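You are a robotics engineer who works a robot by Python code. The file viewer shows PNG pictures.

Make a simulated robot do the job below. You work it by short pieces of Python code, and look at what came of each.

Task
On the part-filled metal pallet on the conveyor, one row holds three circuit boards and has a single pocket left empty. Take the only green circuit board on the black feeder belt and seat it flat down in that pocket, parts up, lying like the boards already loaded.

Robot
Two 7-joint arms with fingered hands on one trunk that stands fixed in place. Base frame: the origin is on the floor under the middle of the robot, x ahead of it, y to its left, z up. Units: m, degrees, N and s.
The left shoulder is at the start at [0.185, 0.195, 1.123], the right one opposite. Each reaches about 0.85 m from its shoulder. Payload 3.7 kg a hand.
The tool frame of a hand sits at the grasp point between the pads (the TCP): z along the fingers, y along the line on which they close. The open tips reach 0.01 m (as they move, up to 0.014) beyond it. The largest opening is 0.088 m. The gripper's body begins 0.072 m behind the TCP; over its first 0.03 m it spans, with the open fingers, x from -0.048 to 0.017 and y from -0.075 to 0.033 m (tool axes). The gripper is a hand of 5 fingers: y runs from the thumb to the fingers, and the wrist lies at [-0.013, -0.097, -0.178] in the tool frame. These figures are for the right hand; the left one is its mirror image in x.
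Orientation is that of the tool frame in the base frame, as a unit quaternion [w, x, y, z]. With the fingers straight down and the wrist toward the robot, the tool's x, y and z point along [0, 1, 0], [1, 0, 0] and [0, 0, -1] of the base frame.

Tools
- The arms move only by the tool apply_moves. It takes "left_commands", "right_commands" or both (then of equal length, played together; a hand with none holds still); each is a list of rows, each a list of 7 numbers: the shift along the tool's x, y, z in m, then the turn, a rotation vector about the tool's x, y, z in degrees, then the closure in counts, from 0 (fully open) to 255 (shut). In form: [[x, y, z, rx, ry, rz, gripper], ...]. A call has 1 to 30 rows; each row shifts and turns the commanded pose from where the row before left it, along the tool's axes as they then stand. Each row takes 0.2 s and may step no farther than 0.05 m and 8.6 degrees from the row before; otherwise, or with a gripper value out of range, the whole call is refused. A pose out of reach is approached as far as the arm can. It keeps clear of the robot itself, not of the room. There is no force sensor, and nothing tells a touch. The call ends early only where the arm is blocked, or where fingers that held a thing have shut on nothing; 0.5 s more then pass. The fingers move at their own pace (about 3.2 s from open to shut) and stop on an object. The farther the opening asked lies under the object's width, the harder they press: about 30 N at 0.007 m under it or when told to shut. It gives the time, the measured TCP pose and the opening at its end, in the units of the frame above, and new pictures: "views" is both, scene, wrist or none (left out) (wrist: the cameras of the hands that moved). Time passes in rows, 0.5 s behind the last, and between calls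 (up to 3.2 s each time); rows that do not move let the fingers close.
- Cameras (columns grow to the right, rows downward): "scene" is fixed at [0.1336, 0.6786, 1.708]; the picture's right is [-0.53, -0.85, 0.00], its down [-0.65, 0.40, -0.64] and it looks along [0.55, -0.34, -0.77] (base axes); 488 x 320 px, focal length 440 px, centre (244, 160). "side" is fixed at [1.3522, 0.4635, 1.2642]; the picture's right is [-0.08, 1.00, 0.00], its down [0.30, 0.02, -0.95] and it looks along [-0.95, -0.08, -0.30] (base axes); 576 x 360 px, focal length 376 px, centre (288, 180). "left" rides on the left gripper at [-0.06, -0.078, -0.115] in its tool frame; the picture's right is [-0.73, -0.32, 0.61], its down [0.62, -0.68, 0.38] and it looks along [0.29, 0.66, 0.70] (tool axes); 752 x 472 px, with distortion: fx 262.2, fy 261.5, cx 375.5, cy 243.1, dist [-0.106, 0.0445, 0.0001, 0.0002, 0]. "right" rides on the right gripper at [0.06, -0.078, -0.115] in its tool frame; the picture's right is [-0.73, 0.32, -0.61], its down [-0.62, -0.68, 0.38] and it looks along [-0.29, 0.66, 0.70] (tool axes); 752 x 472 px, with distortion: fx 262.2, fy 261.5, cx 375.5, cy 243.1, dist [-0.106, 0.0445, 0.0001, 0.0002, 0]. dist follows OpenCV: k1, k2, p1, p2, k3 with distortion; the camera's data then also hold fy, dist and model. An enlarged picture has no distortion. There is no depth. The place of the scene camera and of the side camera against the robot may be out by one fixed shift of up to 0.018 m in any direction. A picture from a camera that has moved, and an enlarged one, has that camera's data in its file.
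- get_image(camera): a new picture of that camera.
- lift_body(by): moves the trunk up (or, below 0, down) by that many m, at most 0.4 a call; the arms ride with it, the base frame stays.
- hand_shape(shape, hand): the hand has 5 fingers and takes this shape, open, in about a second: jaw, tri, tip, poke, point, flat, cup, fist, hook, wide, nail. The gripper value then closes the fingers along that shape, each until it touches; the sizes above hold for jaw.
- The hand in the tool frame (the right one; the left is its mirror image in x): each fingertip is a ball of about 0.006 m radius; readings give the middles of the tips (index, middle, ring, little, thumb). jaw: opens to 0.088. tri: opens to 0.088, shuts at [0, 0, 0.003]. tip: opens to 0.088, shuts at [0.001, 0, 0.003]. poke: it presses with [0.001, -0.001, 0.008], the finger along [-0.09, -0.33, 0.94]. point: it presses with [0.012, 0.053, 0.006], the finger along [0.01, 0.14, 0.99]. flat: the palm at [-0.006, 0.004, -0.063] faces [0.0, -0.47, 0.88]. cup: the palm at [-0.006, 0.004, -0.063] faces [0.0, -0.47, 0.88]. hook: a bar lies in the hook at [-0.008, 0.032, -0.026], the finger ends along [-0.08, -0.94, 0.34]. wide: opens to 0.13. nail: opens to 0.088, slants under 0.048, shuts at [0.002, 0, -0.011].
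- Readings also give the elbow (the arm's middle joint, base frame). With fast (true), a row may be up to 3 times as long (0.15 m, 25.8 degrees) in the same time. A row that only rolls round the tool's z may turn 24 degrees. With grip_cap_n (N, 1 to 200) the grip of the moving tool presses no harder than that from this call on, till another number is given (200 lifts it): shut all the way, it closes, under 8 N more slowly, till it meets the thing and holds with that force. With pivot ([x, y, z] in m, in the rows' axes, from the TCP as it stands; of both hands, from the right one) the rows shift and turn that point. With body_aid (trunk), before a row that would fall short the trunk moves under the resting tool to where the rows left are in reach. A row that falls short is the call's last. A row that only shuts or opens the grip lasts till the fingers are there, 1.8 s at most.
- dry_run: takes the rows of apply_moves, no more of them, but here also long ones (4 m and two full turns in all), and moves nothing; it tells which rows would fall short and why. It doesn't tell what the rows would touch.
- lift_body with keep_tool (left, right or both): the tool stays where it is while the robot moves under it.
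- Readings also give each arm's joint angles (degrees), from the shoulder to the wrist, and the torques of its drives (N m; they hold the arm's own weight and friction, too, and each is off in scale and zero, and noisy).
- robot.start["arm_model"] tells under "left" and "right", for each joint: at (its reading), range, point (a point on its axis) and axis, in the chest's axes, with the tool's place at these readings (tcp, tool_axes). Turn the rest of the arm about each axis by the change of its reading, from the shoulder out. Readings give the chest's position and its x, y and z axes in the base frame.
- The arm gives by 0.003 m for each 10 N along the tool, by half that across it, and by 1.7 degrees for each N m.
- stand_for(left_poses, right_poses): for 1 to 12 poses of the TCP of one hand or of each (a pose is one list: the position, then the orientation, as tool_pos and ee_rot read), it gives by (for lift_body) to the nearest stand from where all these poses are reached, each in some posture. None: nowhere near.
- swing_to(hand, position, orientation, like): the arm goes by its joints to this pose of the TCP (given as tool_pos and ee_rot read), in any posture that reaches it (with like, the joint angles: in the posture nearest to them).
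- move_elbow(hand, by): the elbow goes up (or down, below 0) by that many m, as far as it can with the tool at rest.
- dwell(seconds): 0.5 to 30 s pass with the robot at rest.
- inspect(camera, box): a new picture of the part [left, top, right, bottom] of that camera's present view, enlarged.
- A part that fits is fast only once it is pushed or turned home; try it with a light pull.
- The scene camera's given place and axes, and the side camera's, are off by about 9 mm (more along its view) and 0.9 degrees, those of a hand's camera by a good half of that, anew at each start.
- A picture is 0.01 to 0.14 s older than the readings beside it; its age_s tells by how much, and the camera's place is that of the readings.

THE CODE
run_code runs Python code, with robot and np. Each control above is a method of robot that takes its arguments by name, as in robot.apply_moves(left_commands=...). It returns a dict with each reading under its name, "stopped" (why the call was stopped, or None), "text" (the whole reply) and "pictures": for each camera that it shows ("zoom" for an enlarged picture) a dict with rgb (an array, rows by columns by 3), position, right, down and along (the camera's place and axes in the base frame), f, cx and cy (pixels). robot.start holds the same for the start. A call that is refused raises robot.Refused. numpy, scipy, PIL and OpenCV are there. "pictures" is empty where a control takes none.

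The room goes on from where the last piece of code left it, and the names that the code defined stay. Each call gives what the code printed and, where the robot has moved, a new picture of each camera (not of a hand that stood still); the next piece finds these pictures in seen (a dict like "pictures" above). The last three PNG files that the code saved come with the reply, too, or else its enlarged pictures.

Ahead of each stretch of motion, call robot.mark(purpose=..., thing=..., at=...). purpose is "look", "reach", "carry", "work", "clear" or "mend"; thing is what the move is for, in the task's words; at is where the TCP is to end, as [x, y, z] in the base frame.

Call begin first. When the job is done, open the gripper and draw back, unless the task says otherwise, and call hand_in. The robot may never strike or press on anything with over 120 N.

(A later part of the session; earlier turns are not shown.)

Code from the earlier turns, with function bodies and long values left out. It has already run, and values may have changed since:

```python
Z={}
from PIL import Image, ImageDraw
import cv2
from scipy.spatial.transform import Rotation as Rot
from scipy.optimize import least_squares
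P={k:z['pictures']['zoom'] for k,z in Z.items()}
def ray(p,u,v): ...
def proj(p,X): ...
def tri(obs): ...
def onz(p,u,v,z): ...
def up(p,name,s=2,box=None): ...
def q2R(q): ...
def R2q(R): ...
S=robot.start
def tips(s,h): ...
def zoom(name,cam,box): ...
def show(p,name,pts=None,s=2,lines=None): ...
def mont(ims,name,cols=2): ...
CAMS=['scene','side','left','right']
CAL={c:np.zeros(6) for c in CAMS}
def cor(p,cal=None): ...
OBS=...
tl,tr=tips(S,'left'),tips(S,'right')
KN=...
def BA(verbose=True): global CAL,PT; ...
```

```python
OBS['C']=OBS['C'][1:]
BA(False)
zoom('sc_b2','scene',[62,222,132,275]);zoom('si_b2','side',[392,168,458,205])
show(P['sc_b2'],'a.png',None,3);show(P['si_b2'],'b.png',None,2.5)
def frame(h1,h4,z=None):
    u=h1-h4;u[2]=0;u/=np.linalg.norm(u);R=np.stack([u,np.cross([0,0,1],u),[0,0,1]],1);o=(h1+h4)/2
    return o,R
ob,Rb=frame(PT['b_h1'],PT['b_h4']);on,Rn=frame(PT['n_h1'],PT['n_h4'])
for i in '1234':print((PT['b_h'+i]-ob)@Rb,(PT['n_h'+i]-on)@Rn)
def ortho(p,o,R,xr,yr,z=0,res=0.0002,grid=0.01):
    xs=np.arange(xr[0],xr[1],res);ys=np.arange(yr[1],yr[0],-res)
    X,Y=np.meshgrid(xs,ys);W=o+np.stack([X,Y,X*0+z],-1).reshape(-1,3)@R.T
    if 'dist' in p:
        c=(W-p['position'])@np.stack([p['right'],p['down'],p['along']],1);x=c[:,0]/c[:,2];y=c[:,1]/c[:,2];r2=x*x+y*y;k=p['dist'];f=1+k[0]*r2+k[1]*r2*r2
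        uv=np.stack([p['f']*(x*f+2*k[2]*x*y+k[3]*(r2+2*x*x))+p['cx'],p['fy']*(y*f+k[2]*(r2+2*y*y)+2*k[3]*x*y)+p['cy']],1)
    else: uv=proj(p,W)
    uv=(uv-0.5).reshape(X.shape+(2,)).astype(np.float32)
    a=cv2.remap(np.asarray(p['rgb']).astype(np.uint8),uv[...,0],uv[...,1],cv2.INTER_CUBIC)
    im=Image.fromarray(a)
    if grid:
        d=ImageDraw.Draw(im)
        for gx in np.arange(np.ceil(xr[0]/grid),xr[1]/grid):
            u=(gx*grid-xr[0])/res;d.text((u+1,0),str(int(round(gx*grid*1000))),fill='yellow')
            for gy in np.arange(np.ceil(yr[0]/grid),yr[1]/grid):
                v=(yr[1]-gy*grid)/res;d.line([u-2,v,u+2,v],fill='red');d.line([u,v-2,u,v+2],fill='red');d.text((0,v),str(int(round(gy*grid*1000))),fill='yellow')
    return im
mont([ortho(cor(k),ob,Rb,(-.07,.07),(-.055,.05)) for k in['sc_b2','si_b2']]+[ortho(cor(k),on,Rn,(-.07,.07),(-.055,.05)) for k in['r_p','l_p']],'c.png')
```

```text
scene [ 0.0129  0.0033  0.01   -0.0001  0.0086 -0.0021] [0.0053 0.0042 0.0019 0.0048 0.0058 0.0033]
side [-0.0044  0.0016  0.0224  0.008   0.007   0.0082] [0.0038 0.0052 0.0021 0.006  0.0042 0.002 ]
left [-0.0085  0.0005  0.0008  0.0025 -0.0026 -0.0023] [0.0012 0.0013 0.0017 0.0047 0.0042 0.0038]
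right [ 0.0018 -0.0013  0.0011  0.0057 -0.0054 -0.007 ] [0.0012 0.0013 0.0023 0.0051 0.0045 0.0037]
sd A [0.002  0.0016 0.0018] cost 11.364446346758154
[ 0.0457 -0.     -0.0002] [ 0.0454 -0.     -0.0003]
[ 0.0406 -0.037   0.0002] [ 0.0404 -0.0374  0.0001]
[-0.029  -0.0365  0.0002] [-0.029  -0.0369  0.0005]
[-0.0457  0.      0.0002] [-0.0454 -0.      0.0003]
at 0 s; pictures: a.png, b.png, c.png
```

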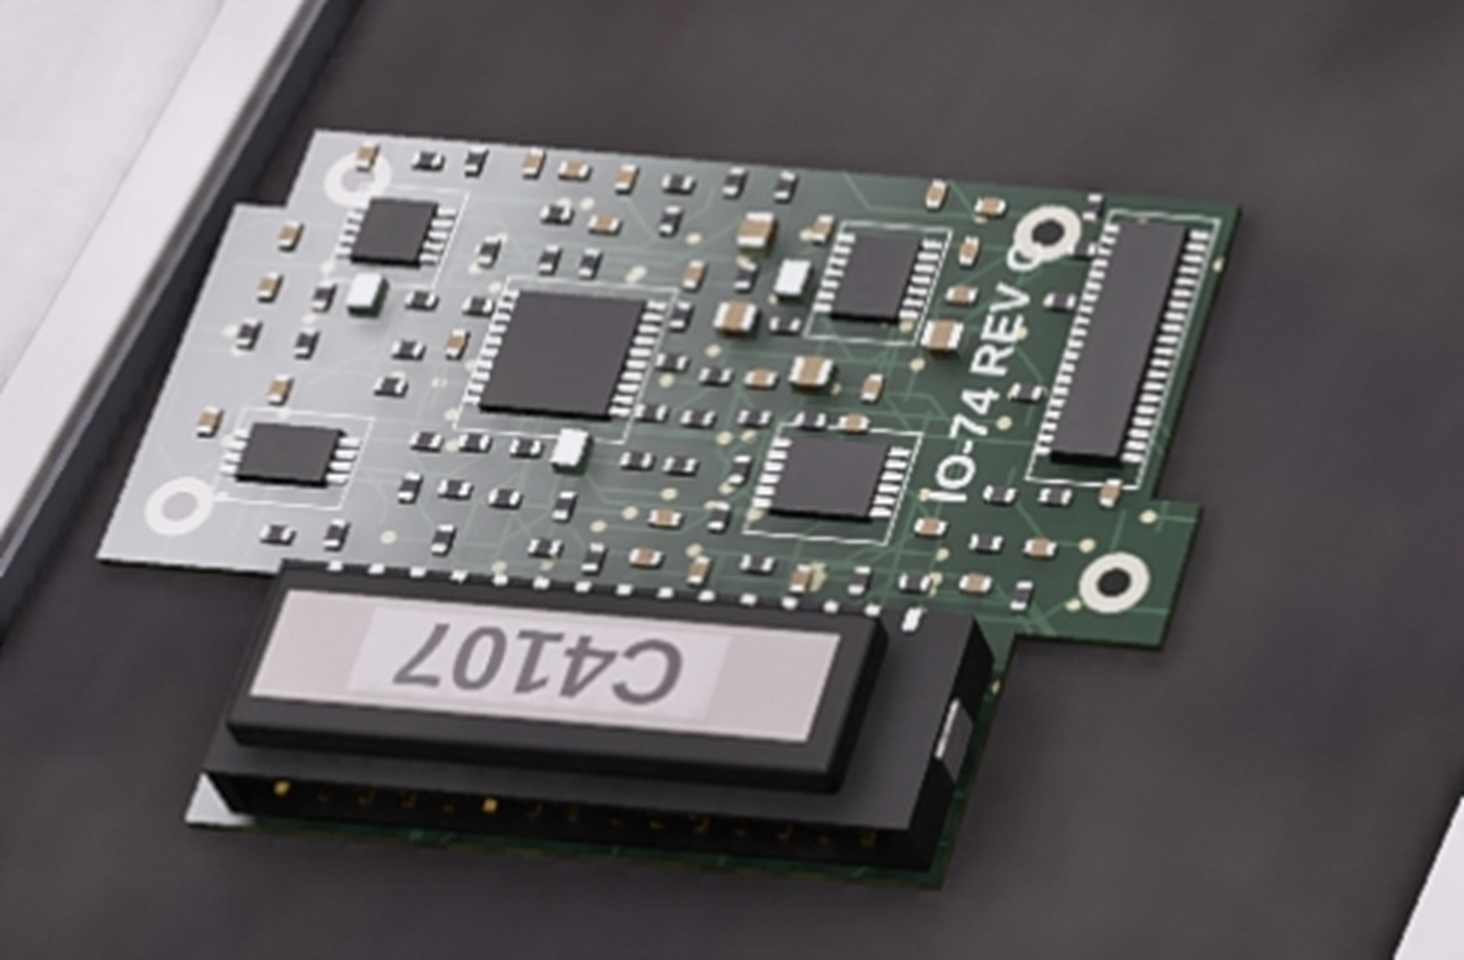

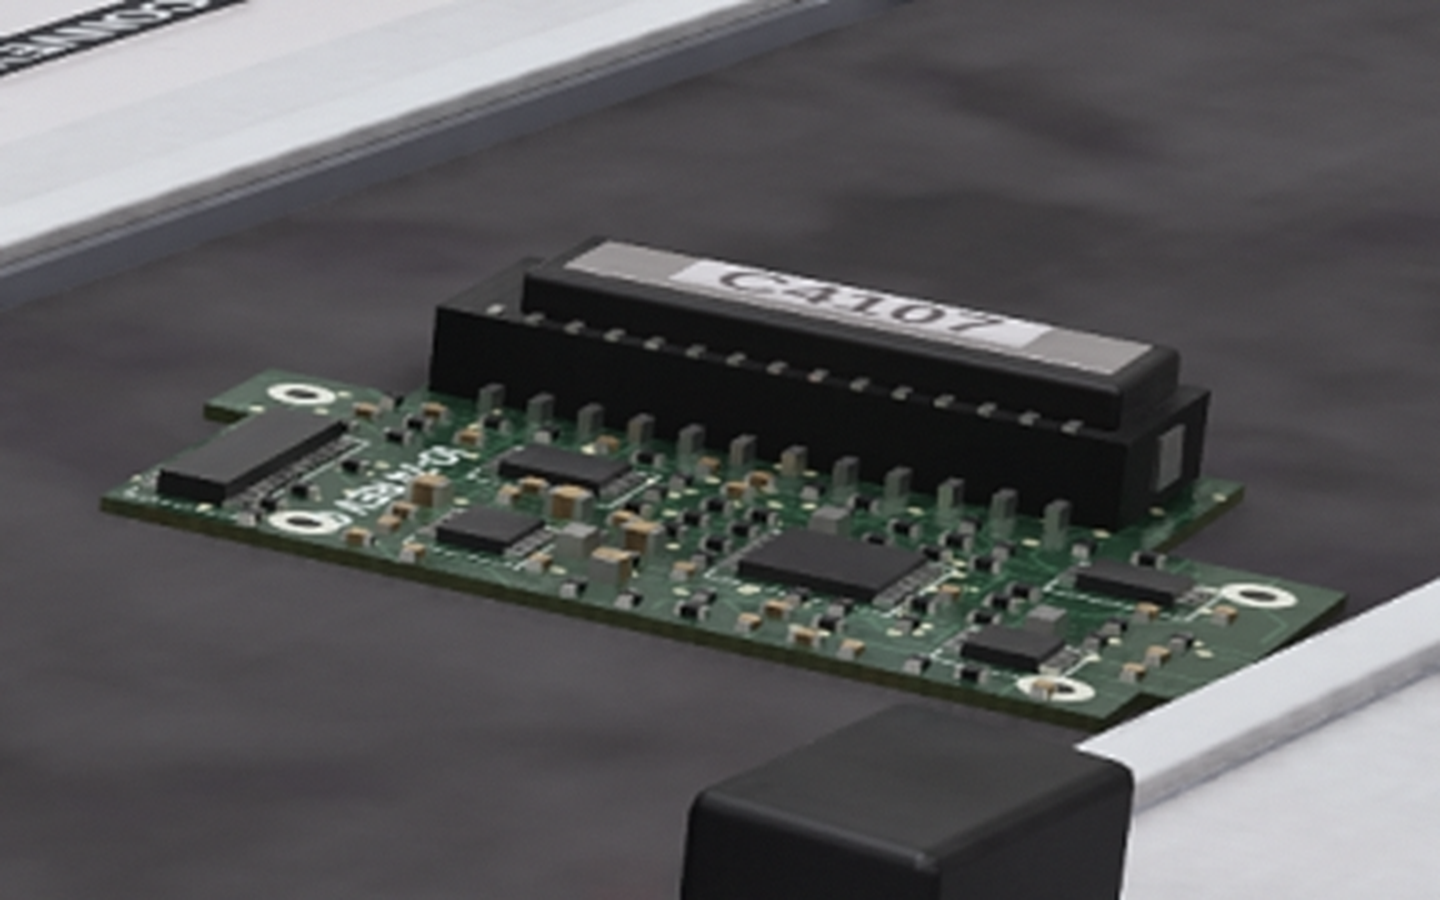

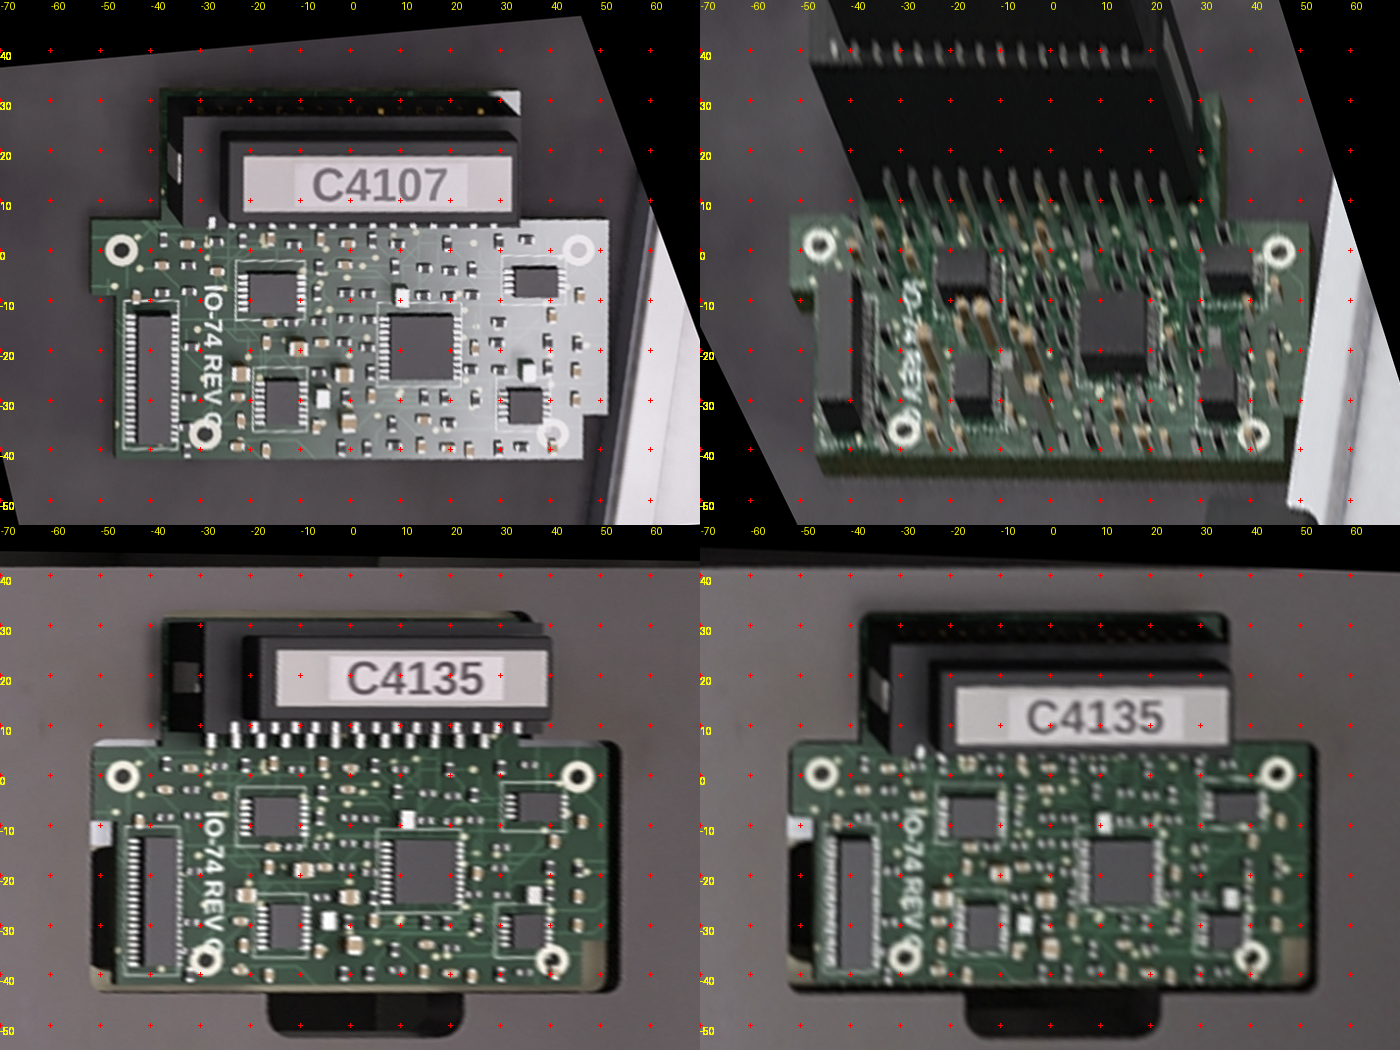

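```python
def tb(a,b):
    X,e=tri([(cor('sc_b2'),a[0]/3,a[1]/3),(cor('si_b2'),b[0]/2.5,b[1]/2.5)]);return ((X-ob)@Rb*1000).round(1),e
print('label',tb((291,591),(1113,374)),tb((841,634),(565,268)),tb((805,741),(606,241)),tb((249,695),(1153,346)))
print('body',tb((973,617),(438,306)),tb((908,829),(525,258)),tb((204,770),(1211,389)))
print('body bottom',(onz(cor('si_b2'),1122/2.5,528/2.5,ob[2])-ob)@Rb,(onz(cor('si_b2'),430/2.5,388/2.5,ob[2])-ob)@Rb)
print('cap',tb((878,618),(523,276)),tb((228,718),(1180,352)))
zoom('sc_p2','scene',[190,120,271,173]);zoom('si_p2','side',[175,283,271,343]);zoom('r_p2','right',[180,110,270,175]);zoom('l_p2','left',[410,130,500,190])
mont([ortho(cor(k),on,Rn,(-.07,.07),(-.155,-.045),z=0.001) for k in['sc_p2','si_p2','r_p2','l_p2']],'c.png')
mont([ortho(cor(k),on,Rn,(-.08,.08),(-.26,.05),z=0.000,res=0.0003) for k in['r_p','l_p']],'b.png')
print(ob,on,Rb,Rn)
```

```text
label (array([25.9, 14.5, 13.5]), [0.0001, 0.0001]) (array([-26.6,  14.3,  13.6]), [0.0001, 0.0001]) (array([-26.8,  25.3,  13.8]), [0.0002, 0.0002]) (array([25.9, 25.2, 13.6]), [0.0, 0.0])
body (array([-36.7,   9.2,   9. ]), [0.0, 0.0]) (array([-36.9,  30.7,   8.9]), [0.0001, 0.0001]) (array([29.8, 30.8,  8.8]), [0.0001, 0.0001])
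body bottom [0.0295 0.0111 0.    ] [-0.0374  0.011   0.    ]
cap (array([-29.5,  11.9,  12.8]), [0.0001, 0.0001]) (array([27.6, 27.4, 12.9]), [0.0001, 0.0001])
[0.5791 0.6894 1.0091] [0.7211 0.3686 0.8495] [[ 0.5998 -0.8002  0.    ]
 [ 0.8002  0.5998  0.    ]
 [ 0.      0.      1.    ]] [[ 0.7054 -0.7088  0.    ]
 [ 0.7088  0.7054  0.    ]
 [ 0.      0.      1.    ]]
at 0 s; pictures: c.png, b.png
```

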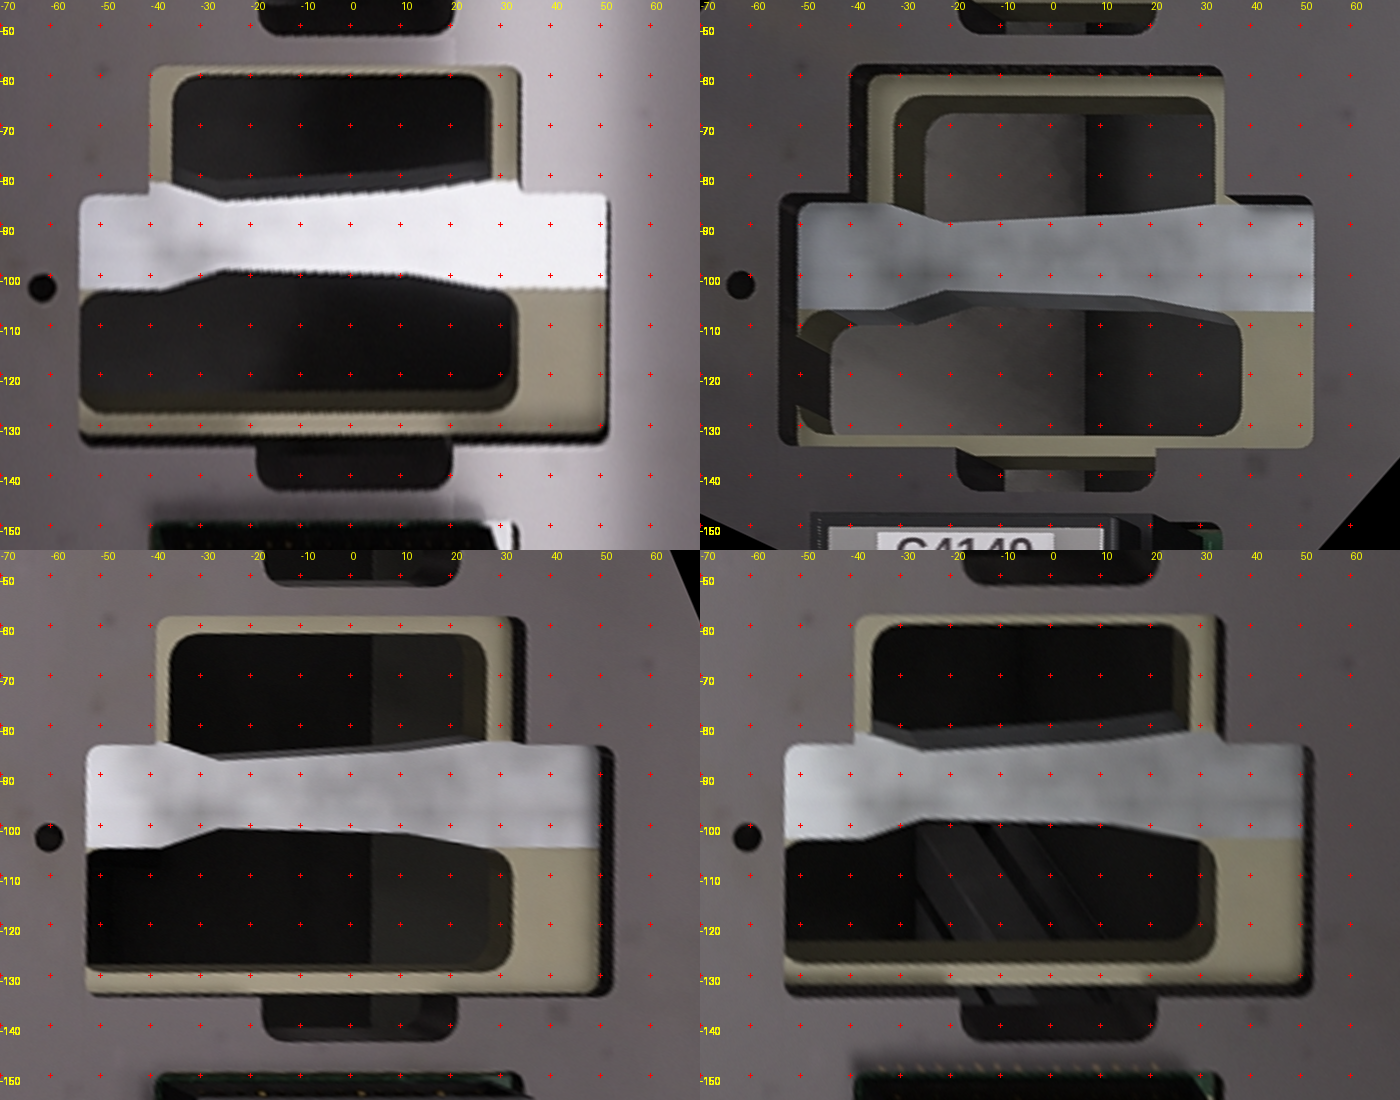

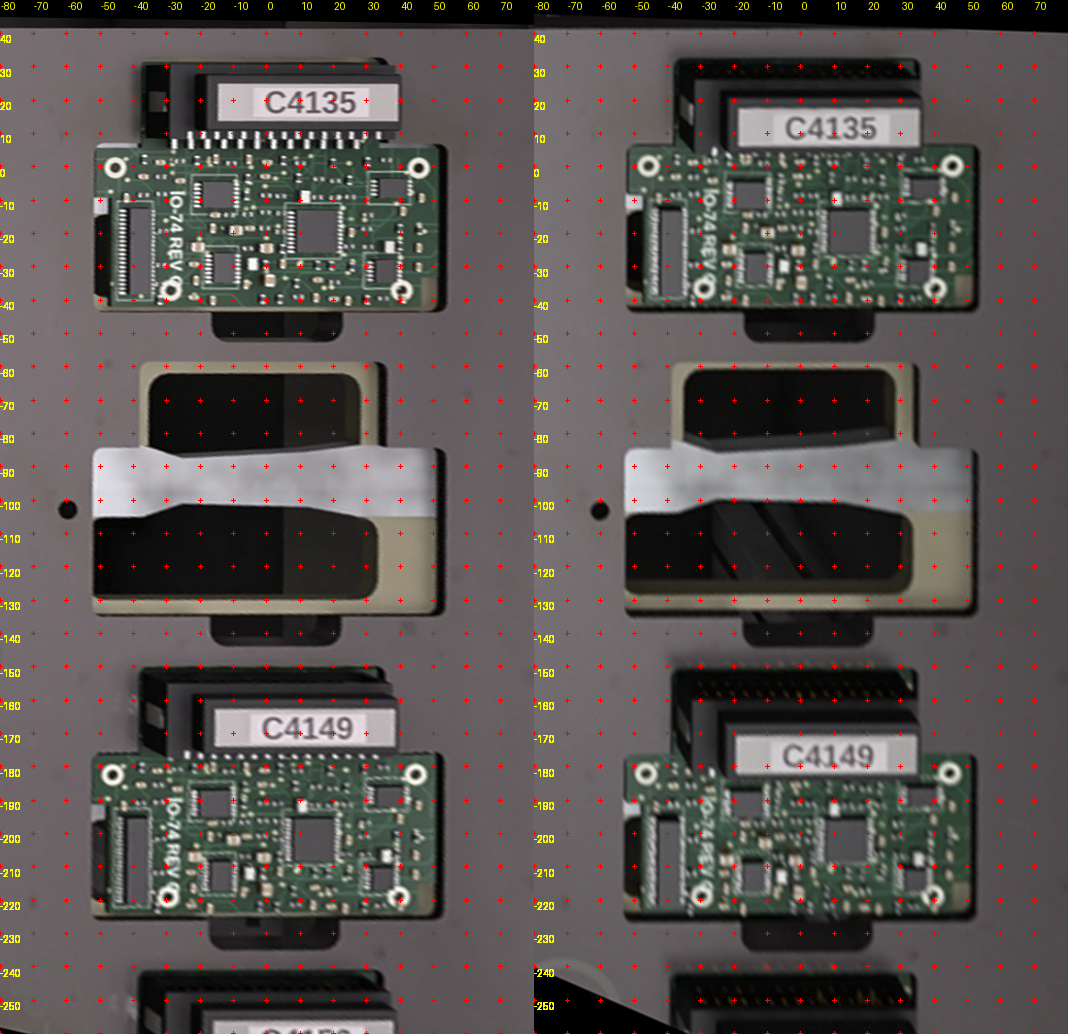

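```python
for c in CAMS: P['S_'+c]=dict(S['pictures'][c],cam=c)
print('belt corner',tri([(cor('S_scene'),487/2.5,412/2.5),(cor('S_side'),772/2.5,496/2.5)]))
print('belt screw',tri([(cor('S_scene'),441/2.5,417/2.5),(cor('S_side'),821/2.5,492/2.5)]))
print('belt screw2',tri([(cor('S_scene'),250/2.5,397/2.5),(cor('S_side'),1017/2.5,550/2.5)]))
print('panel corner',tri([(cor('S_left'),641,422),(cor('S_side'),704/2.5,459/2.5)]))
F=np.diag([1,-1,-1.])
g_b=np.array([-0.003,0.020,0.0105])
op=on+Rn@[-0.0005,-0.091,0];Rp=Rn.copy()
pick=ob+Rb@g_b;Rpick=Rb@F;place=op+Rp@g_b;Rplace=Rp@F
print(pick,place)
poses=[list(pick+[0,0,.06])+R2q(Rpick),list(pick)+R2q(Rpick),list(place+[0,0,.06])+R2q(Rplace),list(place)+R2q(Rplace)]
poses=[[float(a) for a in p] for p in poses]
print(robot.stand_for(left_poses=poses)['text'])
def rows_for(p0,R0,path):
    rows=[]
    for p,R,g in path:
        rows.append([float(a) for a in list(R0.T@(p-p0))+list(Rot.from_matrix(R0.T@R).as_rotvec(degrees=True))]+[int(round(g))]);p0,R0=p,R
    return rows
def slerp(R0,R1,t): return R0@Rot.from_rotvec(Rot.from_matrix(R0.T@R1).as_rotvec()*t).as_matrix()
p0=np.array(S['left_tool_pos']);R0=q2R(S['left_ee_rot'])
r=robot.dry_run(left_commands=rows_for(p0,R0,[(pick+[0,0,.05],Rpick,100),(pick,Rpick,100),(pick+[0,0,.06],Rpick,100),(place+[0,0,.2],Rplace,100),(place,Rplace,100)]))
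print(r)
```

```text
belt corner (array([0.6578, 0.4473, 1.0112]), [0.0005, 0.0005])
belt screw (array([0.6668, 0.4836, 1.0184]), [0.0008, 0.0008])
belt screw2 (array([0.7673, 0.6049, 1.0174]), [0.0005, 0.0005])
panel corner (array([0.2956, 0.3623, 0.9236]), [0.0008, 0.0008])
[0.5613 0.699  1.0196] [0.7689 0.316  0.86  ]
by: None
{'stopped': None, 'text': 'left hand would fall short: row 1, 2, 3 (row 1: the arm is stretched; short by 0.02 m and 2.0 degrees; another posture of the arm reaches the last pose; with body_aid the robot looks for a place from which the rows are in reach)\nleft fingertips at the last pose, as now bent (base frame): [[0.801, 0.28, 0.858], [0.811, 0.289, 0.857], [0.821, 0.299, 0.86], [0.829, 0.309, 0.876], [0.734, 0.353, 0.859]]', 'left hand would fall short': 'row 1, 2, 3 (row 1: the arm is stretched; short by 0.02 m and 2.0 degrees; another posture of the arm reaches the last pose; with body_aid the robot looks for a place from which the rows are in reach)', 'left fingertips at the last pose, as now bent (base frame)': [[0.801, 0.28, 0.858], [0.811, 0.289, 0.857], [0.821, 0.299, 0.86], [0.829, 0.309, 0.876], [0.734, 0.353, 0.859]], 'pictures': {}}
at 0 s; pictures: scene, side
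```

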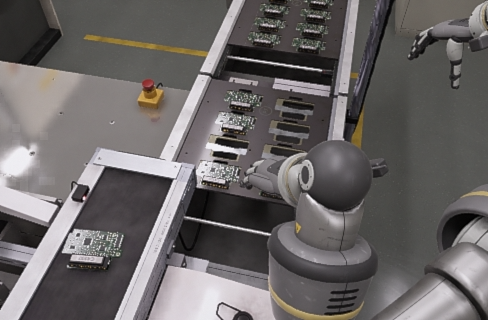

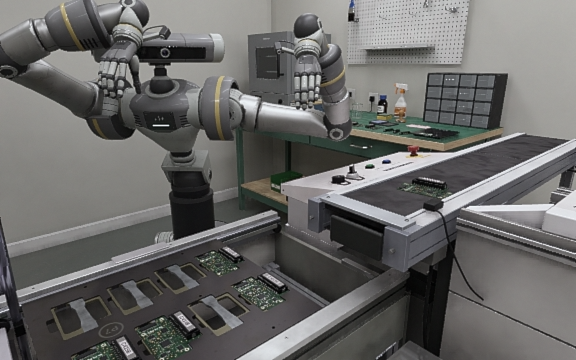

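```python
F=np.array([[0,1,0],[1,0,0],[0,0,-1.]])
g_b=np.array([-0.0035,0.0185,0.0105])
pick=ob+Rb@g_b;Rpick=Rb@F;place=op+Rp@g_b;Rplace=Rp@F
poses=[list(pick+[0,0,.06])+R2q(Rpick),list(pick)+R2q(Rpick),list(place+[0,0,.06])+R2q(Rplace),list(place)+R2q(Rplace)]
poses=[[float(a) for a in p] for p in poses]
print(robot.stand_for(left_poses=poses)['text'])
r=robot.dry_run(left_commands=rows_for(p0,R0,[(pick+[0,0,.05],Rpick,10),(pick,Rpick,10),(pick+[0,0,.06],Rpick,10),(place+[0,0,.2],Rplace,10),(place,Rplace,10)]))
print(r['text'])
AM=S['arm_model']['left']
def fk(q,s=S):
    R=np.eye(3);t=np.zeros(3);pts=[]
    for i in range(7):
        a=np.array(AM['axis'][i]);a/=np.linalg.norm(a);c=np.array(AM['point'][i]);pts.append(R@c+t)
        Ri=Rot.from_rotvec(a*np.radians(q[i]-AM['at'][i])).as_matrix()
        t=R@(c-Ri@c)+t;R=R@Ri
    C=np.array(s['chest axes']).T;c0=np.array(s['chest position'])
    return C@(R@AM['tcp']+t)+c0,C@R@np.array(AM['tool_axes']).T,np.array(pts)@C.T+c0
print(fk(AM['at']))
lo,hi=np.array(AM['range']).T
def iks(p,R,n=25):
    out=[];rg=np.random.default_rng(0)
    for i in range(n):
        def f(q):
            a,b,_=fk(q);return np.r_[(a-p)*10,Rot.from_matrix(R.T@b).as_rotvec()]
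        o=least_squares(f,lo+(hi-lo)*rg.random(7),bounds=(lo,hi))
        if o.cost<1e-6: out.append((o.x.round(0),fk(o.x)[2][3].round(3)))
    return sorted(out,key=lambda a:a[1][2])
for nm,p,R in[('pick',pick,Rpick),('place',place,Rplace)]:
    print(nm)
    for a in iks(p,R):print(*a)
```

```text
by: -0.1
every row is in reach
left fingertips at the last pose, as now bent (base frame): [[0.808, 0.347, 0.858], [0.799, 0.358, 0.857], [0.789, 0.368, 0.86], [0.779, 0.375, 0.876], [0.735, 0.281, 0.859]]
(array([0.41  , 0.4245, 1.1636]), array([[-0.0008,  1.    , -0.    ],
       [ 1.    ,  0.0008,  0.    ],
       [ 0.    , -0.    , -1.    ]]), array([[0.1855, 0.1251, 1.1232],
       [0.1855, 0.1951, 1.1232],
       [0.1808, 0.2924, 1.1012],
       [0.1835, 0.5259, 1.0759],
       [0.2295, 0.5162, 1.1672],
       [0.3131, 0.4371, 1.3415],
       [0.3463, 0.4371, 1.2975]]))
pick
[  61.   59.   23.   78. -156.   98. -164.] [0.297 0.487 1.006]
[ 56.  66.  18.  78.  34. -94.  23.] [0.271 0.503 1.025]
[109.  20.  69.  78. -53. -82. -38.] [0.486 0.338 1.092]
[113.  19.  72.  78. -57. -80. -40.] [0.49  0.333 1.107]
[ 11.  88.  32.  78.  62. -76.  39.] [0.212 0.528 1.122]
[  8.  89.  34.  78.  62. -76.  39.] [0.211 0.528 1.123]
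[135.  91. -94.  78.  63. -74.  40.] [0.21  0.528 1.129]
[  70.   92.  -31.   78. -115.   73. -139.] [0.208 0.528 1.136]
[  64.   92.  -26.   78. -115.   73. -139.] [0.208 0.528 1.138]
[  35.  103.  -12.   78. -102.   61. -135.] [0.205 0.521 1.196]
[135.  17.  94.  78.  99.  58. 131.] [0.482 0.32  1.214]
[ 28. 112. -17.  78.  89. -51.  46.] [0.213 0.508 1.238]
[143.  18. 102.  78. -91. -50. -50.] [0.466 0.325 1.251]
[ 23. 118. -21.  78.  97. -44.  46.] [0.224 0.495 1.266]
[148.  19. 107.  78.  82.  44. 131.] [0.451 0.332 1.273]
[ 17. 125. -26.  78. 109. -36.  43.] [0.244 0.475 1.296]
[  10.  133.  -33.   78.  -51.   28. -146.] [0.274 0.45  1.321]
[ -5. 147. -47.  78.  14.  21. 168.] [0.347 0.395 1.337]
place
[ 68.   4.   6.  84. -23. -93.  30.] [0.424 0.22  0.89 ]
[  69.   -4.   15.   84.  149.   89. -157.] [0.429 0.182 0.895]
[ 73. -14.  29.  84. -43. -82.  14.] [0.439 0.129 0.915]
[ 80. -23.  44.  84. -54. -73.   6.] [0.45  0.085 0.951]
[  76.   34.  -36.   84. -163.   95. -116.] [0.417 0.366 0.953]
[ 82.  39. -47.  84.  24. -93.  71.] [0.419 0.386 0.98 ]
[  85.   41.  -52.   84. -152.   91. -106.] [0.421 0.394 0.994]
[  86.   42.  -55.   84. -151.   90. -105.] [0.421 0.397 1.   ]
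[ 89.  43. -61.  84.  33. -89.  78.] [0.423 0.404 1.015]
[  93.   45.  -68.   84. -144.   87. -100.] [0.425 0.409 1.03 ]
[ 97.  45. -73.  84.  39. -85.  83.] [0.427 0.412 1.043]
[  99.   46.  -76.   84. -140.   84.  -96.] [0.428 0.413 1.049]
[ 105.   46.  -85.   84. -135.   81.  -93.] [0.431 0.416 1.071]
[ 133.   39. -132.   84.   65.  -62.  101.] [0.452 0.389 1.178]
[-40. 147.  35.  84.  72. -54. 105.] [0.461 0.364 1.21 ]
[ 140.   33. -146.   84.   73.  -53.  105.] [0.461 0.363 1.211]
[-40. 147.  34.  84.  73. -53. 105.] [0.461 0.362 1.211]
[ 140.  -18.  145.   84. -136.  -13.   13.] [0.493 0.111 1.224]
at 0 s; pictures: scene, side
```

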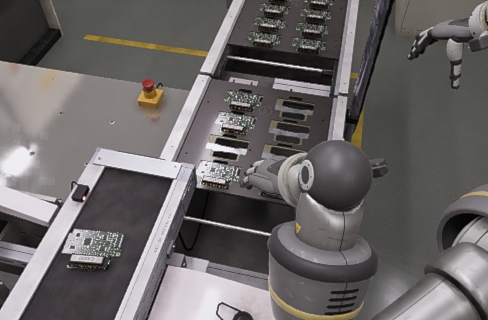

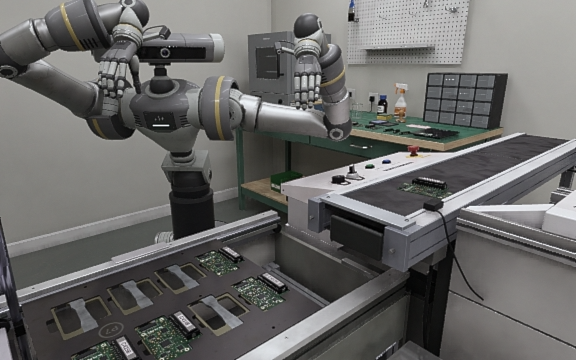

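```python
cur_p,cur_R,cur_g=p0.copy(),R0.copy(),0
def ease(t): return t*t*(3-2*t)
def brief(r):
    for k in r:
        if k.startswith('left') or k in('stopped','clock','chest position'):print(k,r[k])
def run(path,**kw):
    global cur_p,cur_R,cur_g,last
    last=robot.apply_moves(left_commands=rows_for(cur_p,cur_R,path),**kw)
    cur_p,cur_R,cur_g=path[-1];brief(last)
    print('err',np.array(last['left_tool_pos'])-cur_p,Rot.from_matrix(cur_R.T@q2R(last['left_ee_rot'])).as_rotvec(degrees=True))
    return last
def line(p,R,g,n):
    return [(cur_p+(p-cur_p)*ease(t),slerp(cur_R,R,ease(t)),cur_g+(g-cur_g)*t) for t in np.arange(1,n+1)/n]
robot.mark(purpose='reach',thing='green circuit board on the feeder belt',at=[float(a) for a in pick])
r=robot.hand_shape(shape='tri',hand='left');brief(r)
s1=run(line(pick+[0,0,.04],Rpick,15,13))
```

```text
stopped None
clock 0.9
left_tool_pos [0.4093, 0.4227, 1.1633]
left_ee_rot [0.0, 0.707, 0.707, 0.0]
left_width 0.0867
left_shape tri
left_fingertips [[-0.0074, 0.0484, 0.0015], [0.0068, 0.051, 0.003], [0.0204, -0.0069, -0.0411], [0.0314, -0.0069, -0.0481], [-0.0002, -0.0498, 0.0011]]
left_joint angles [15.3, 77.0, 74.6, 124.9, 97.4, -115.2, 24.8]
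left_joint torques [4.68, 14.52, 3.83, -0.87, -0.31, 0.55, -0.1]
left_elbow [0.1817, 0.5255, 1.0748]
chest position [0.1678, 0.0, 1.1324]
stopped None
clock 3.9
left_tool_pos [0.5633, 0.6996, 1.06]
left_ee_rot [0.001, 0.317, 0.948, 0.001]
left_width 0.0815
left_shape tri
left_fingertips [[-0.0077, 0.0444, 0.0037], [0.0065, 0.0476, 0.0034], [0.0201, -0.0062, -0.0461], [0.0304, -0.0071, -0.0519], [-0.0004, -0.0479, 0.0024]]
left_joint angles [0.2, 92.2, 45.1, 74.7, 64.4, -78.2, 37.3]
left_joint torques [8.71, 16.71, 7.4, 1.28, -0.48, 0.52, -0.03]
left_elbow [0.2183, 0.5251, 1.1439]
left joints allow a turn about the tool's z of [80.0, -90.0]
chest position [0.1677, 0.0, 1.1324]
err [0.0011 0.0019 0.0004] [-0.145  -0.0725  0.1239]
at 4 s; pictures: scene, left, side
```

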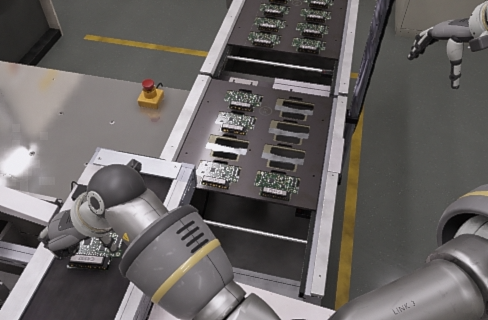

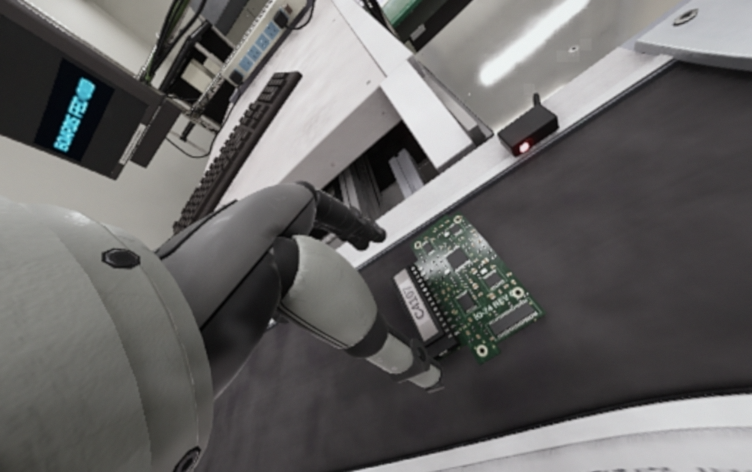

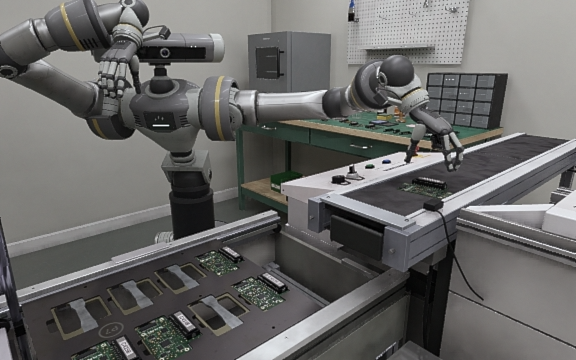

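```python
P['l1']=dict(seen['left'],cam='left')
zoom('l1_b','left',[385,205,565,375]);zoom('si_1','side',[385,140,481,200]);zoom('sc_1','scene',[35,215,135,285])
t1=tips(s1,'left')
pts=np.array([PT['b_h'+i] for i in '1234']+list(t1[[0,1,4]]))
show(cor('l1_b'),'a.png',pts,2);show(cor('si_1'),'b.png',pts,2.5);show(cor('sc_1'),'c.png',pts,2.5)
for k in['l1_b','si_1','sc_1']:print(proj(cor(k),pts))
```

```text
[[223.948  120.8976]
 [333.4857  51.9674]
 [507.9347 256.6763]
 [410.4222 416.6407]
 [105.7122  85.7754]
 [ 62.2916 111.0827]
 [245.6465 469.4148]]
[[388.2482 319.2543]
 [332.0754 344.1139]
 [125.5755 298.7587]
 [124.9289 264.1694]
 [408.9341 172.755 ]
 [433.515  164.8087]
 [149.5409 121.4501]]
[[159.4222 159.8657]
 [204.388   76.1684]
 [378.3285  91.1014]
 [395.2152 178.8173]
 [116.3855 123.4996]
 [ 92.9261 157.684 ]
 [362.1288 161.3251]]
at 4 s; pictures: a.png, b.png, c.png
```

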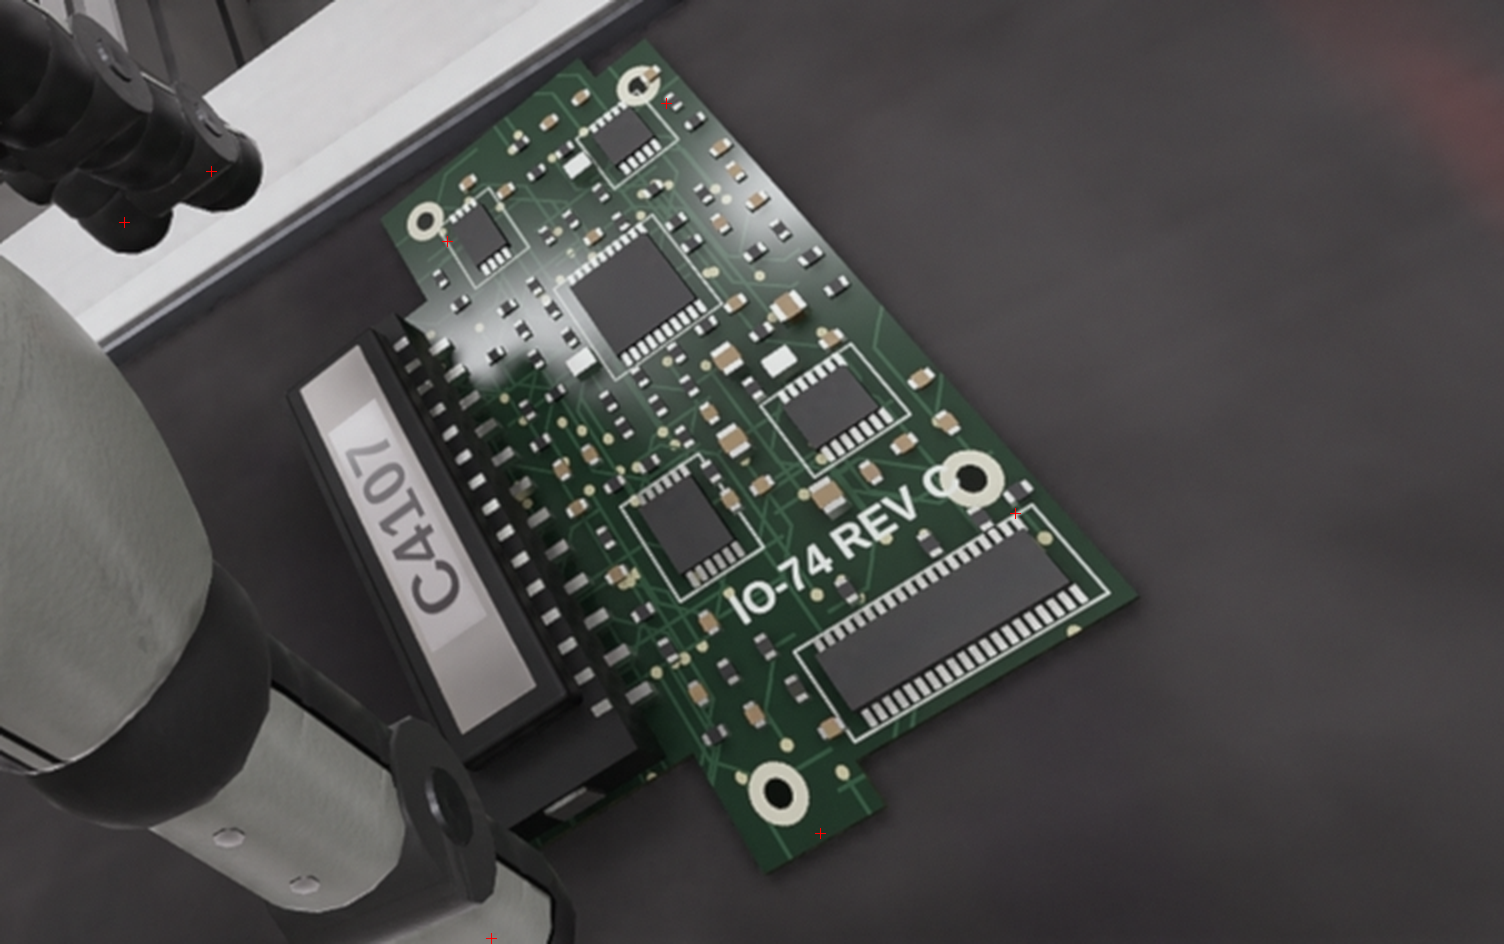

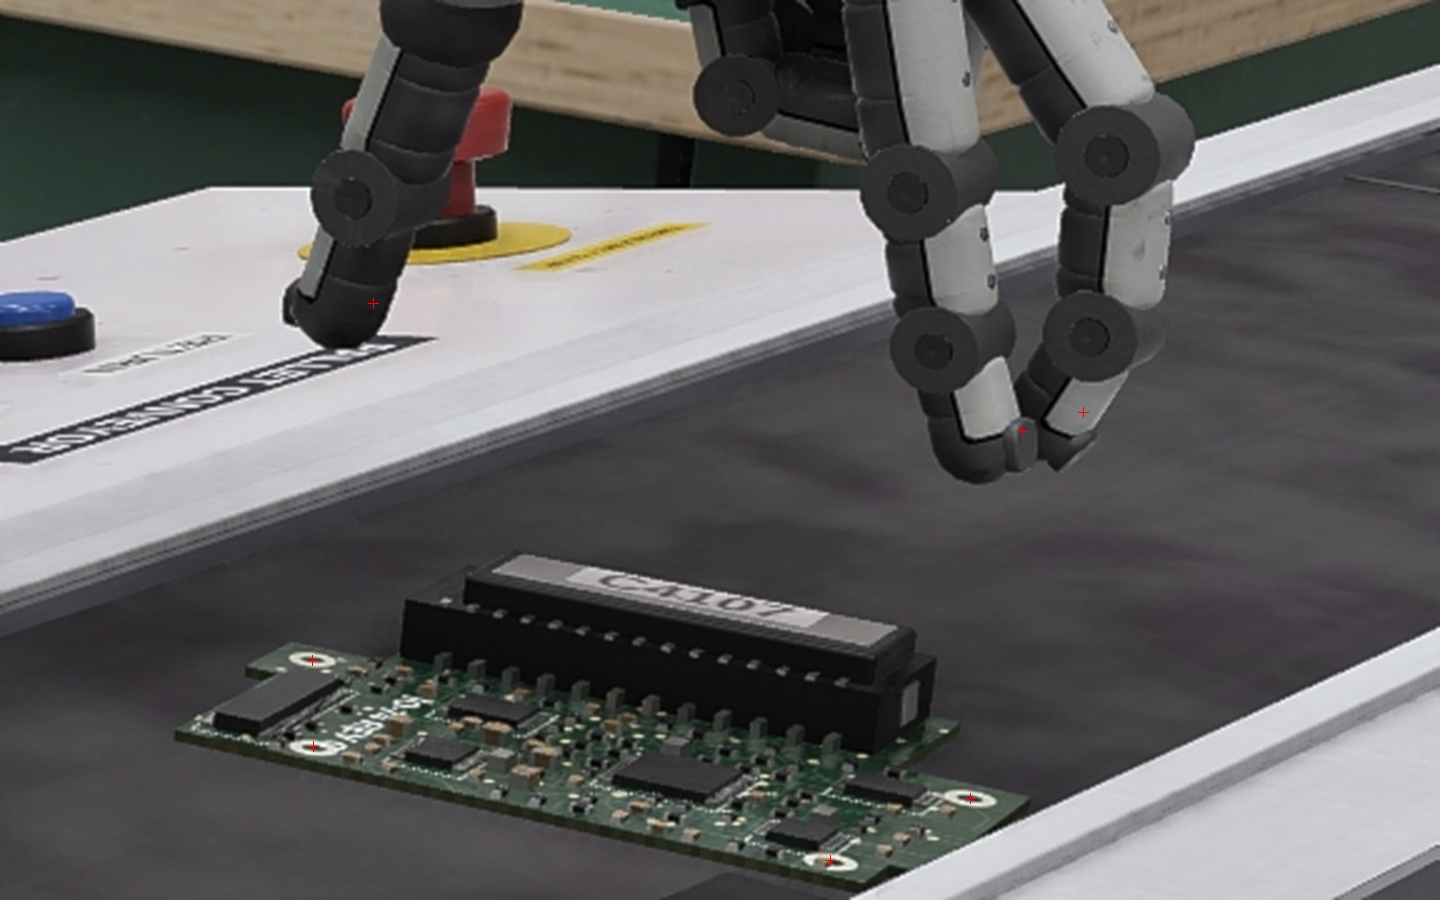

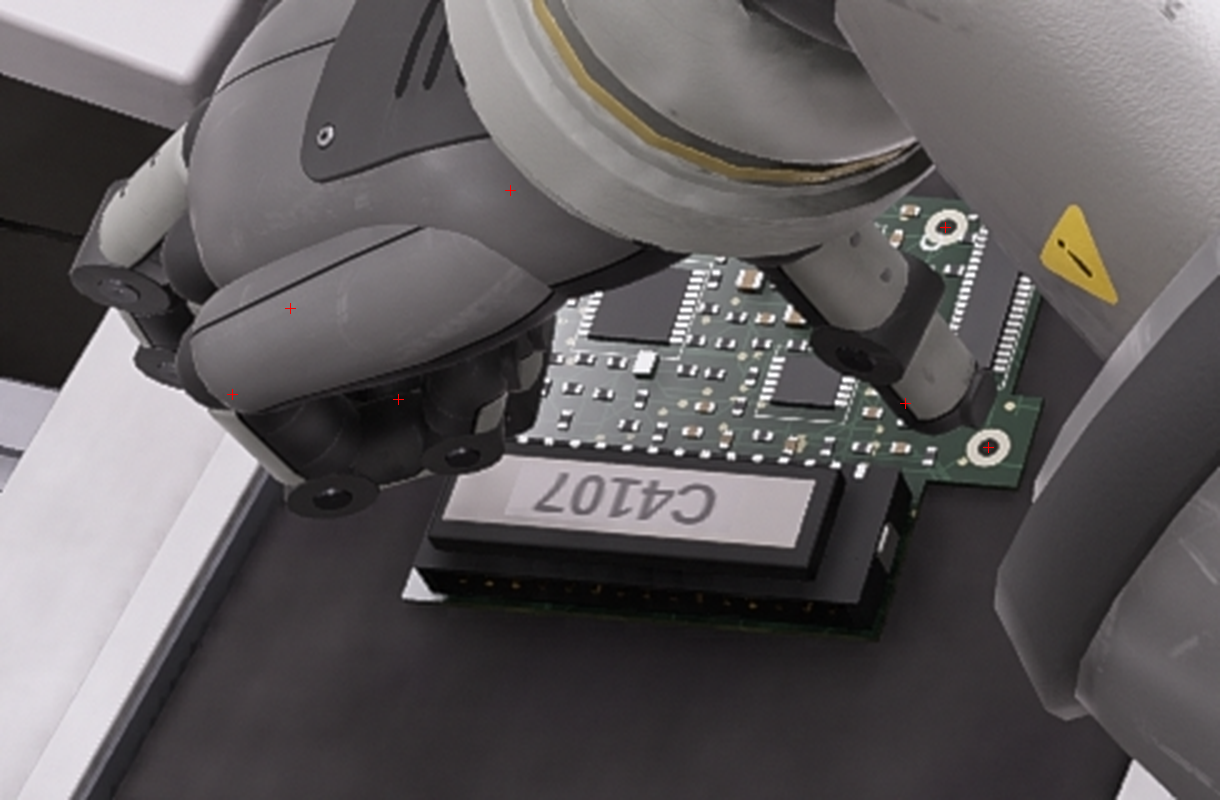

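```python
for n,(u,v) in zip('1234',[(425.5,221),(638,86),(972,479),(779,793.5)]):OBS['b_h'+n].append(('l1_b',u/2,v/2))
OBS['b_l1']=[('sc_b2',291/3,591/3),('si_b2',1113/2.5,374/2.5),('l1_b',358/2,346/2)]
OBS['b_l2']=[('sc_b2',841/3,634/3),('si_b2',565/2.5,268/2.5),('l1_b',536/2,686/2)]
OBS['b_l3']=[('sc_b2',805/3,741/3),('si_b2',606/2.5,241/2.5),('l1_b',463/2,735/2)]
OBS['b_l4']=[('sc_b2',249/3,695/3),('si_b2',1153/2.5,346/2.5),('l1_b',300/2,391/2)]
OBS['bs2']=[('S_scene',250/2.5,397/2.5),('S_side',1017/2.5,550/2.5),('l1',685,17)]
KN+=[('si_1',342/2.5,304/2.5,t1[4],2),('si_1',976/2.5,436/2.5,t1[0],2),('sc_1',940/2.5,398/2.5,t1[4],3),('l1_b',217/2,169/2,t1[0],3),('l1_b',127/2,212/2,t1[1],3)]
BA()
def bf(pref):
    o,R=frame(PT[pref+'_h1'],PT[pref+'_h4']);o[2]=np.mean([PT[pref+'_h'+i][2] for i in '1234']);return o,R
ob,Rb=bf('b');print(ob,np.degrees(np.arctan2(Rb[1,0],Rb[0,0])));print((t1-ob)@Rb, (np.array(s1['left_tool_pos'])-ob)@Rb)
for n in PT:
    if n.startswith('b_'):print(n,(PT[n]-ob)@Rb)
```

```text
A [0.8301 0.3983 0.8497] [('sc_p', [0.4, -0.4]), ('si_p', [0.3, 0.2]), ('r_p', [-0.1, -0.2]), ('l_p', [0.3, -0.0])]
B [0.753  0.2547 0.8498] [('sc_p', [-0.4, 0.2]), ('si_p', [0.9, 0.0]), ('r_p', [0.0, 0.4]), ('l_p', [-0.0, -0.6])]
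C [0.9707 0.2574 0.8499] [('r_p', [0.0, -0.1]), ('l_p', [0.1, 0.1])]
b_h1 [0.6081 0.7308 1.0096] [('sc_b', [-0.2, -0.1]), ('si_b', [-0.2, 0.3]), ('l_f', [-0.3, -0.1]), ('l1_b', [0.0, 0.1])]
b_h2 [0.6345 0.7044 1.01  ] [('sc_b', [0.4, 0.4]), ('si_b', [0.2, -0.1]), ('l1_b', [0.0, -0.1])]
b_h3 [0.5924 0.6485 1.0097] [('sc_b', [-0.2, -0.4]), ('si_b', [-0.1, 0.2]), ('l1_b', [-0.0, 0.1])]
b_h4 [0.5528 0.6573 1.0096] [('sc_b', [-0.1, 0.3]), ('si_b', [0.3, -0.3]), ('l1_b', [0.1, -0.0])]
n_h1 [0.7557 0.4033 0.8482] [('si_p', [0.1, 0.3]), ('r_p', [-0.3, -0.1]), ('l_p', [0.3, -0.6])]
n_h2 [0.7788 0.3731 0.8487] [('si_p', [-1.2, 0.0]), ('r_p', [-0.0, -0.2]), ('l_p', [-0.2, 0.6])]
n_h3 [0.7292 0.324  0.8488] [('si_p', [-0.2, -0.7]), ('r_p', [0.6, 0.2]), ('l_p', [-0.5, 1.6])]
n_h4 [0.6913 0.3384 0.8484] [('si_p', [0.6, 0.2]), ('r_p', [-0.2, 0.1]), ('l_p', [0.2, -0.6])]
scr1 [0.862  0.4217 0.858 ] [('sc_p', [0.2, -0.0]), ('si_p', [-0.2, 0.0]), ('l_p', [-0.2, 0.2])]
b_l1 [0.5844 0.7235 1.0232] [('sc_b2', [-0.4, -0.1]), ('si_b2', [-0.6, 0.3]), ('l1_b', [-0.0, 0.0])]
b_l2 [0.5527 0.6813 1.0232] [('sc_b2', [-0.2, 0.5]), ('si_b2', [-0.0, -0.5]), ('l1_b', [0.1, -0.0])]
b_l3 [0.5439 0.6877 1.0233] [('sc_b2', [0.8, -0.0]), ('si_b2', [1.0, -0.1]), ('l1_b', [0.0, -0.0])]
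b_l4 [0.5757 0.7301 1.0233] [('sc_b2', [0.4, 0.1]), ('si_b2', [0.0, 0.1]), ('l1_b', [-0.1, -0.1])]
bs2 [0.7698 0.6094 1.019 ] [('S_scene', [-0.7, -0.1]), ('S_side', [0.1, -0.1]), ('l1', [0.1, 0.1])]
si_L [-4.7  0.8];si_L [-5.8 -0.8];si_L [-6.6  2. ];si_L [-8.9  0.7];si_R [ 1.3 -1.2];si_R [ 1.4 -3.8];si_R [ 0.2 -0.4];si_R [3.9 3.1];si_R [-2.6 -2.3];sc_R [0.6 1.8];sc_R [-0.4 -1.3];l_f [0.6 0.6];l_f [ 1.5 -0.3];l_f [-5.1 -8.5];r_f [-0.7  1.6];r_f [ 0.3 -1.3];r_f [-1.4 -0.4];r_f [ 4.7 -4. ];si_1 [0.  0.4];si_1 [2.2 0. ];sc_1 [-0.6 -0.9];l1_b [-2.  -0.5];l1_b [0.1 3.2];
scene [0.0106 0.0046 0.0043 0.0011 0.0079 0.0001] [0.0037 0.0037 0.0013 0.0045 0.0042 0.0016]
side [-0.0035 -0.0027  0.0154  0.0017  0.0086  0.0063] [0.0027 0.0038 0.001  0.0046 0.0029 0.0011]
left [-0.0076  0.0009 -0.0008  0.0023 -0.0093 -0.0007] [0.0007 0.0007 0.0008 0.0025 0.0026 0.003 ]
right [ 0.0018 -0.0007  0.0009  0.0087 -0.005  -0.0052] [0.0012 0.0012 0.0024 0.0047 0.0041 0.0026]
sd A [0.0014 0.001  0.0013] cost 19.931940702188907
[0.5805 0.6941 1.0097] 53.02893170100619
[[ 0.0385  0.0093  0.0467]
 [ 0.0417  0.0235  0.047 ]
 [-0.0122  0.0372  0.0963]
 [-0.0131  0.0475  0.1021]
 [-0.0538  0.0166  0.0478]] [-0.0059  0.017   0.0503]
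b_h1 [ 0.046   0.     -0.0001]
b_h2 [ 0.0407 -0.037   0.0002]
b_h3 [-0.0292 -0.037   0.    ]
b_h4 [-0.046   0.     -0.0002]
b_l1 [0.0259 0.0146 0.0135]
b_l2 [-0.0269  0.0145  0.0135]
b_l3 [-0.0271  0.0254  0.0136]
b_l4 [0.0259 0.0255 0.0136]
at 4 s; pictures: none, as the robot has not moved
```

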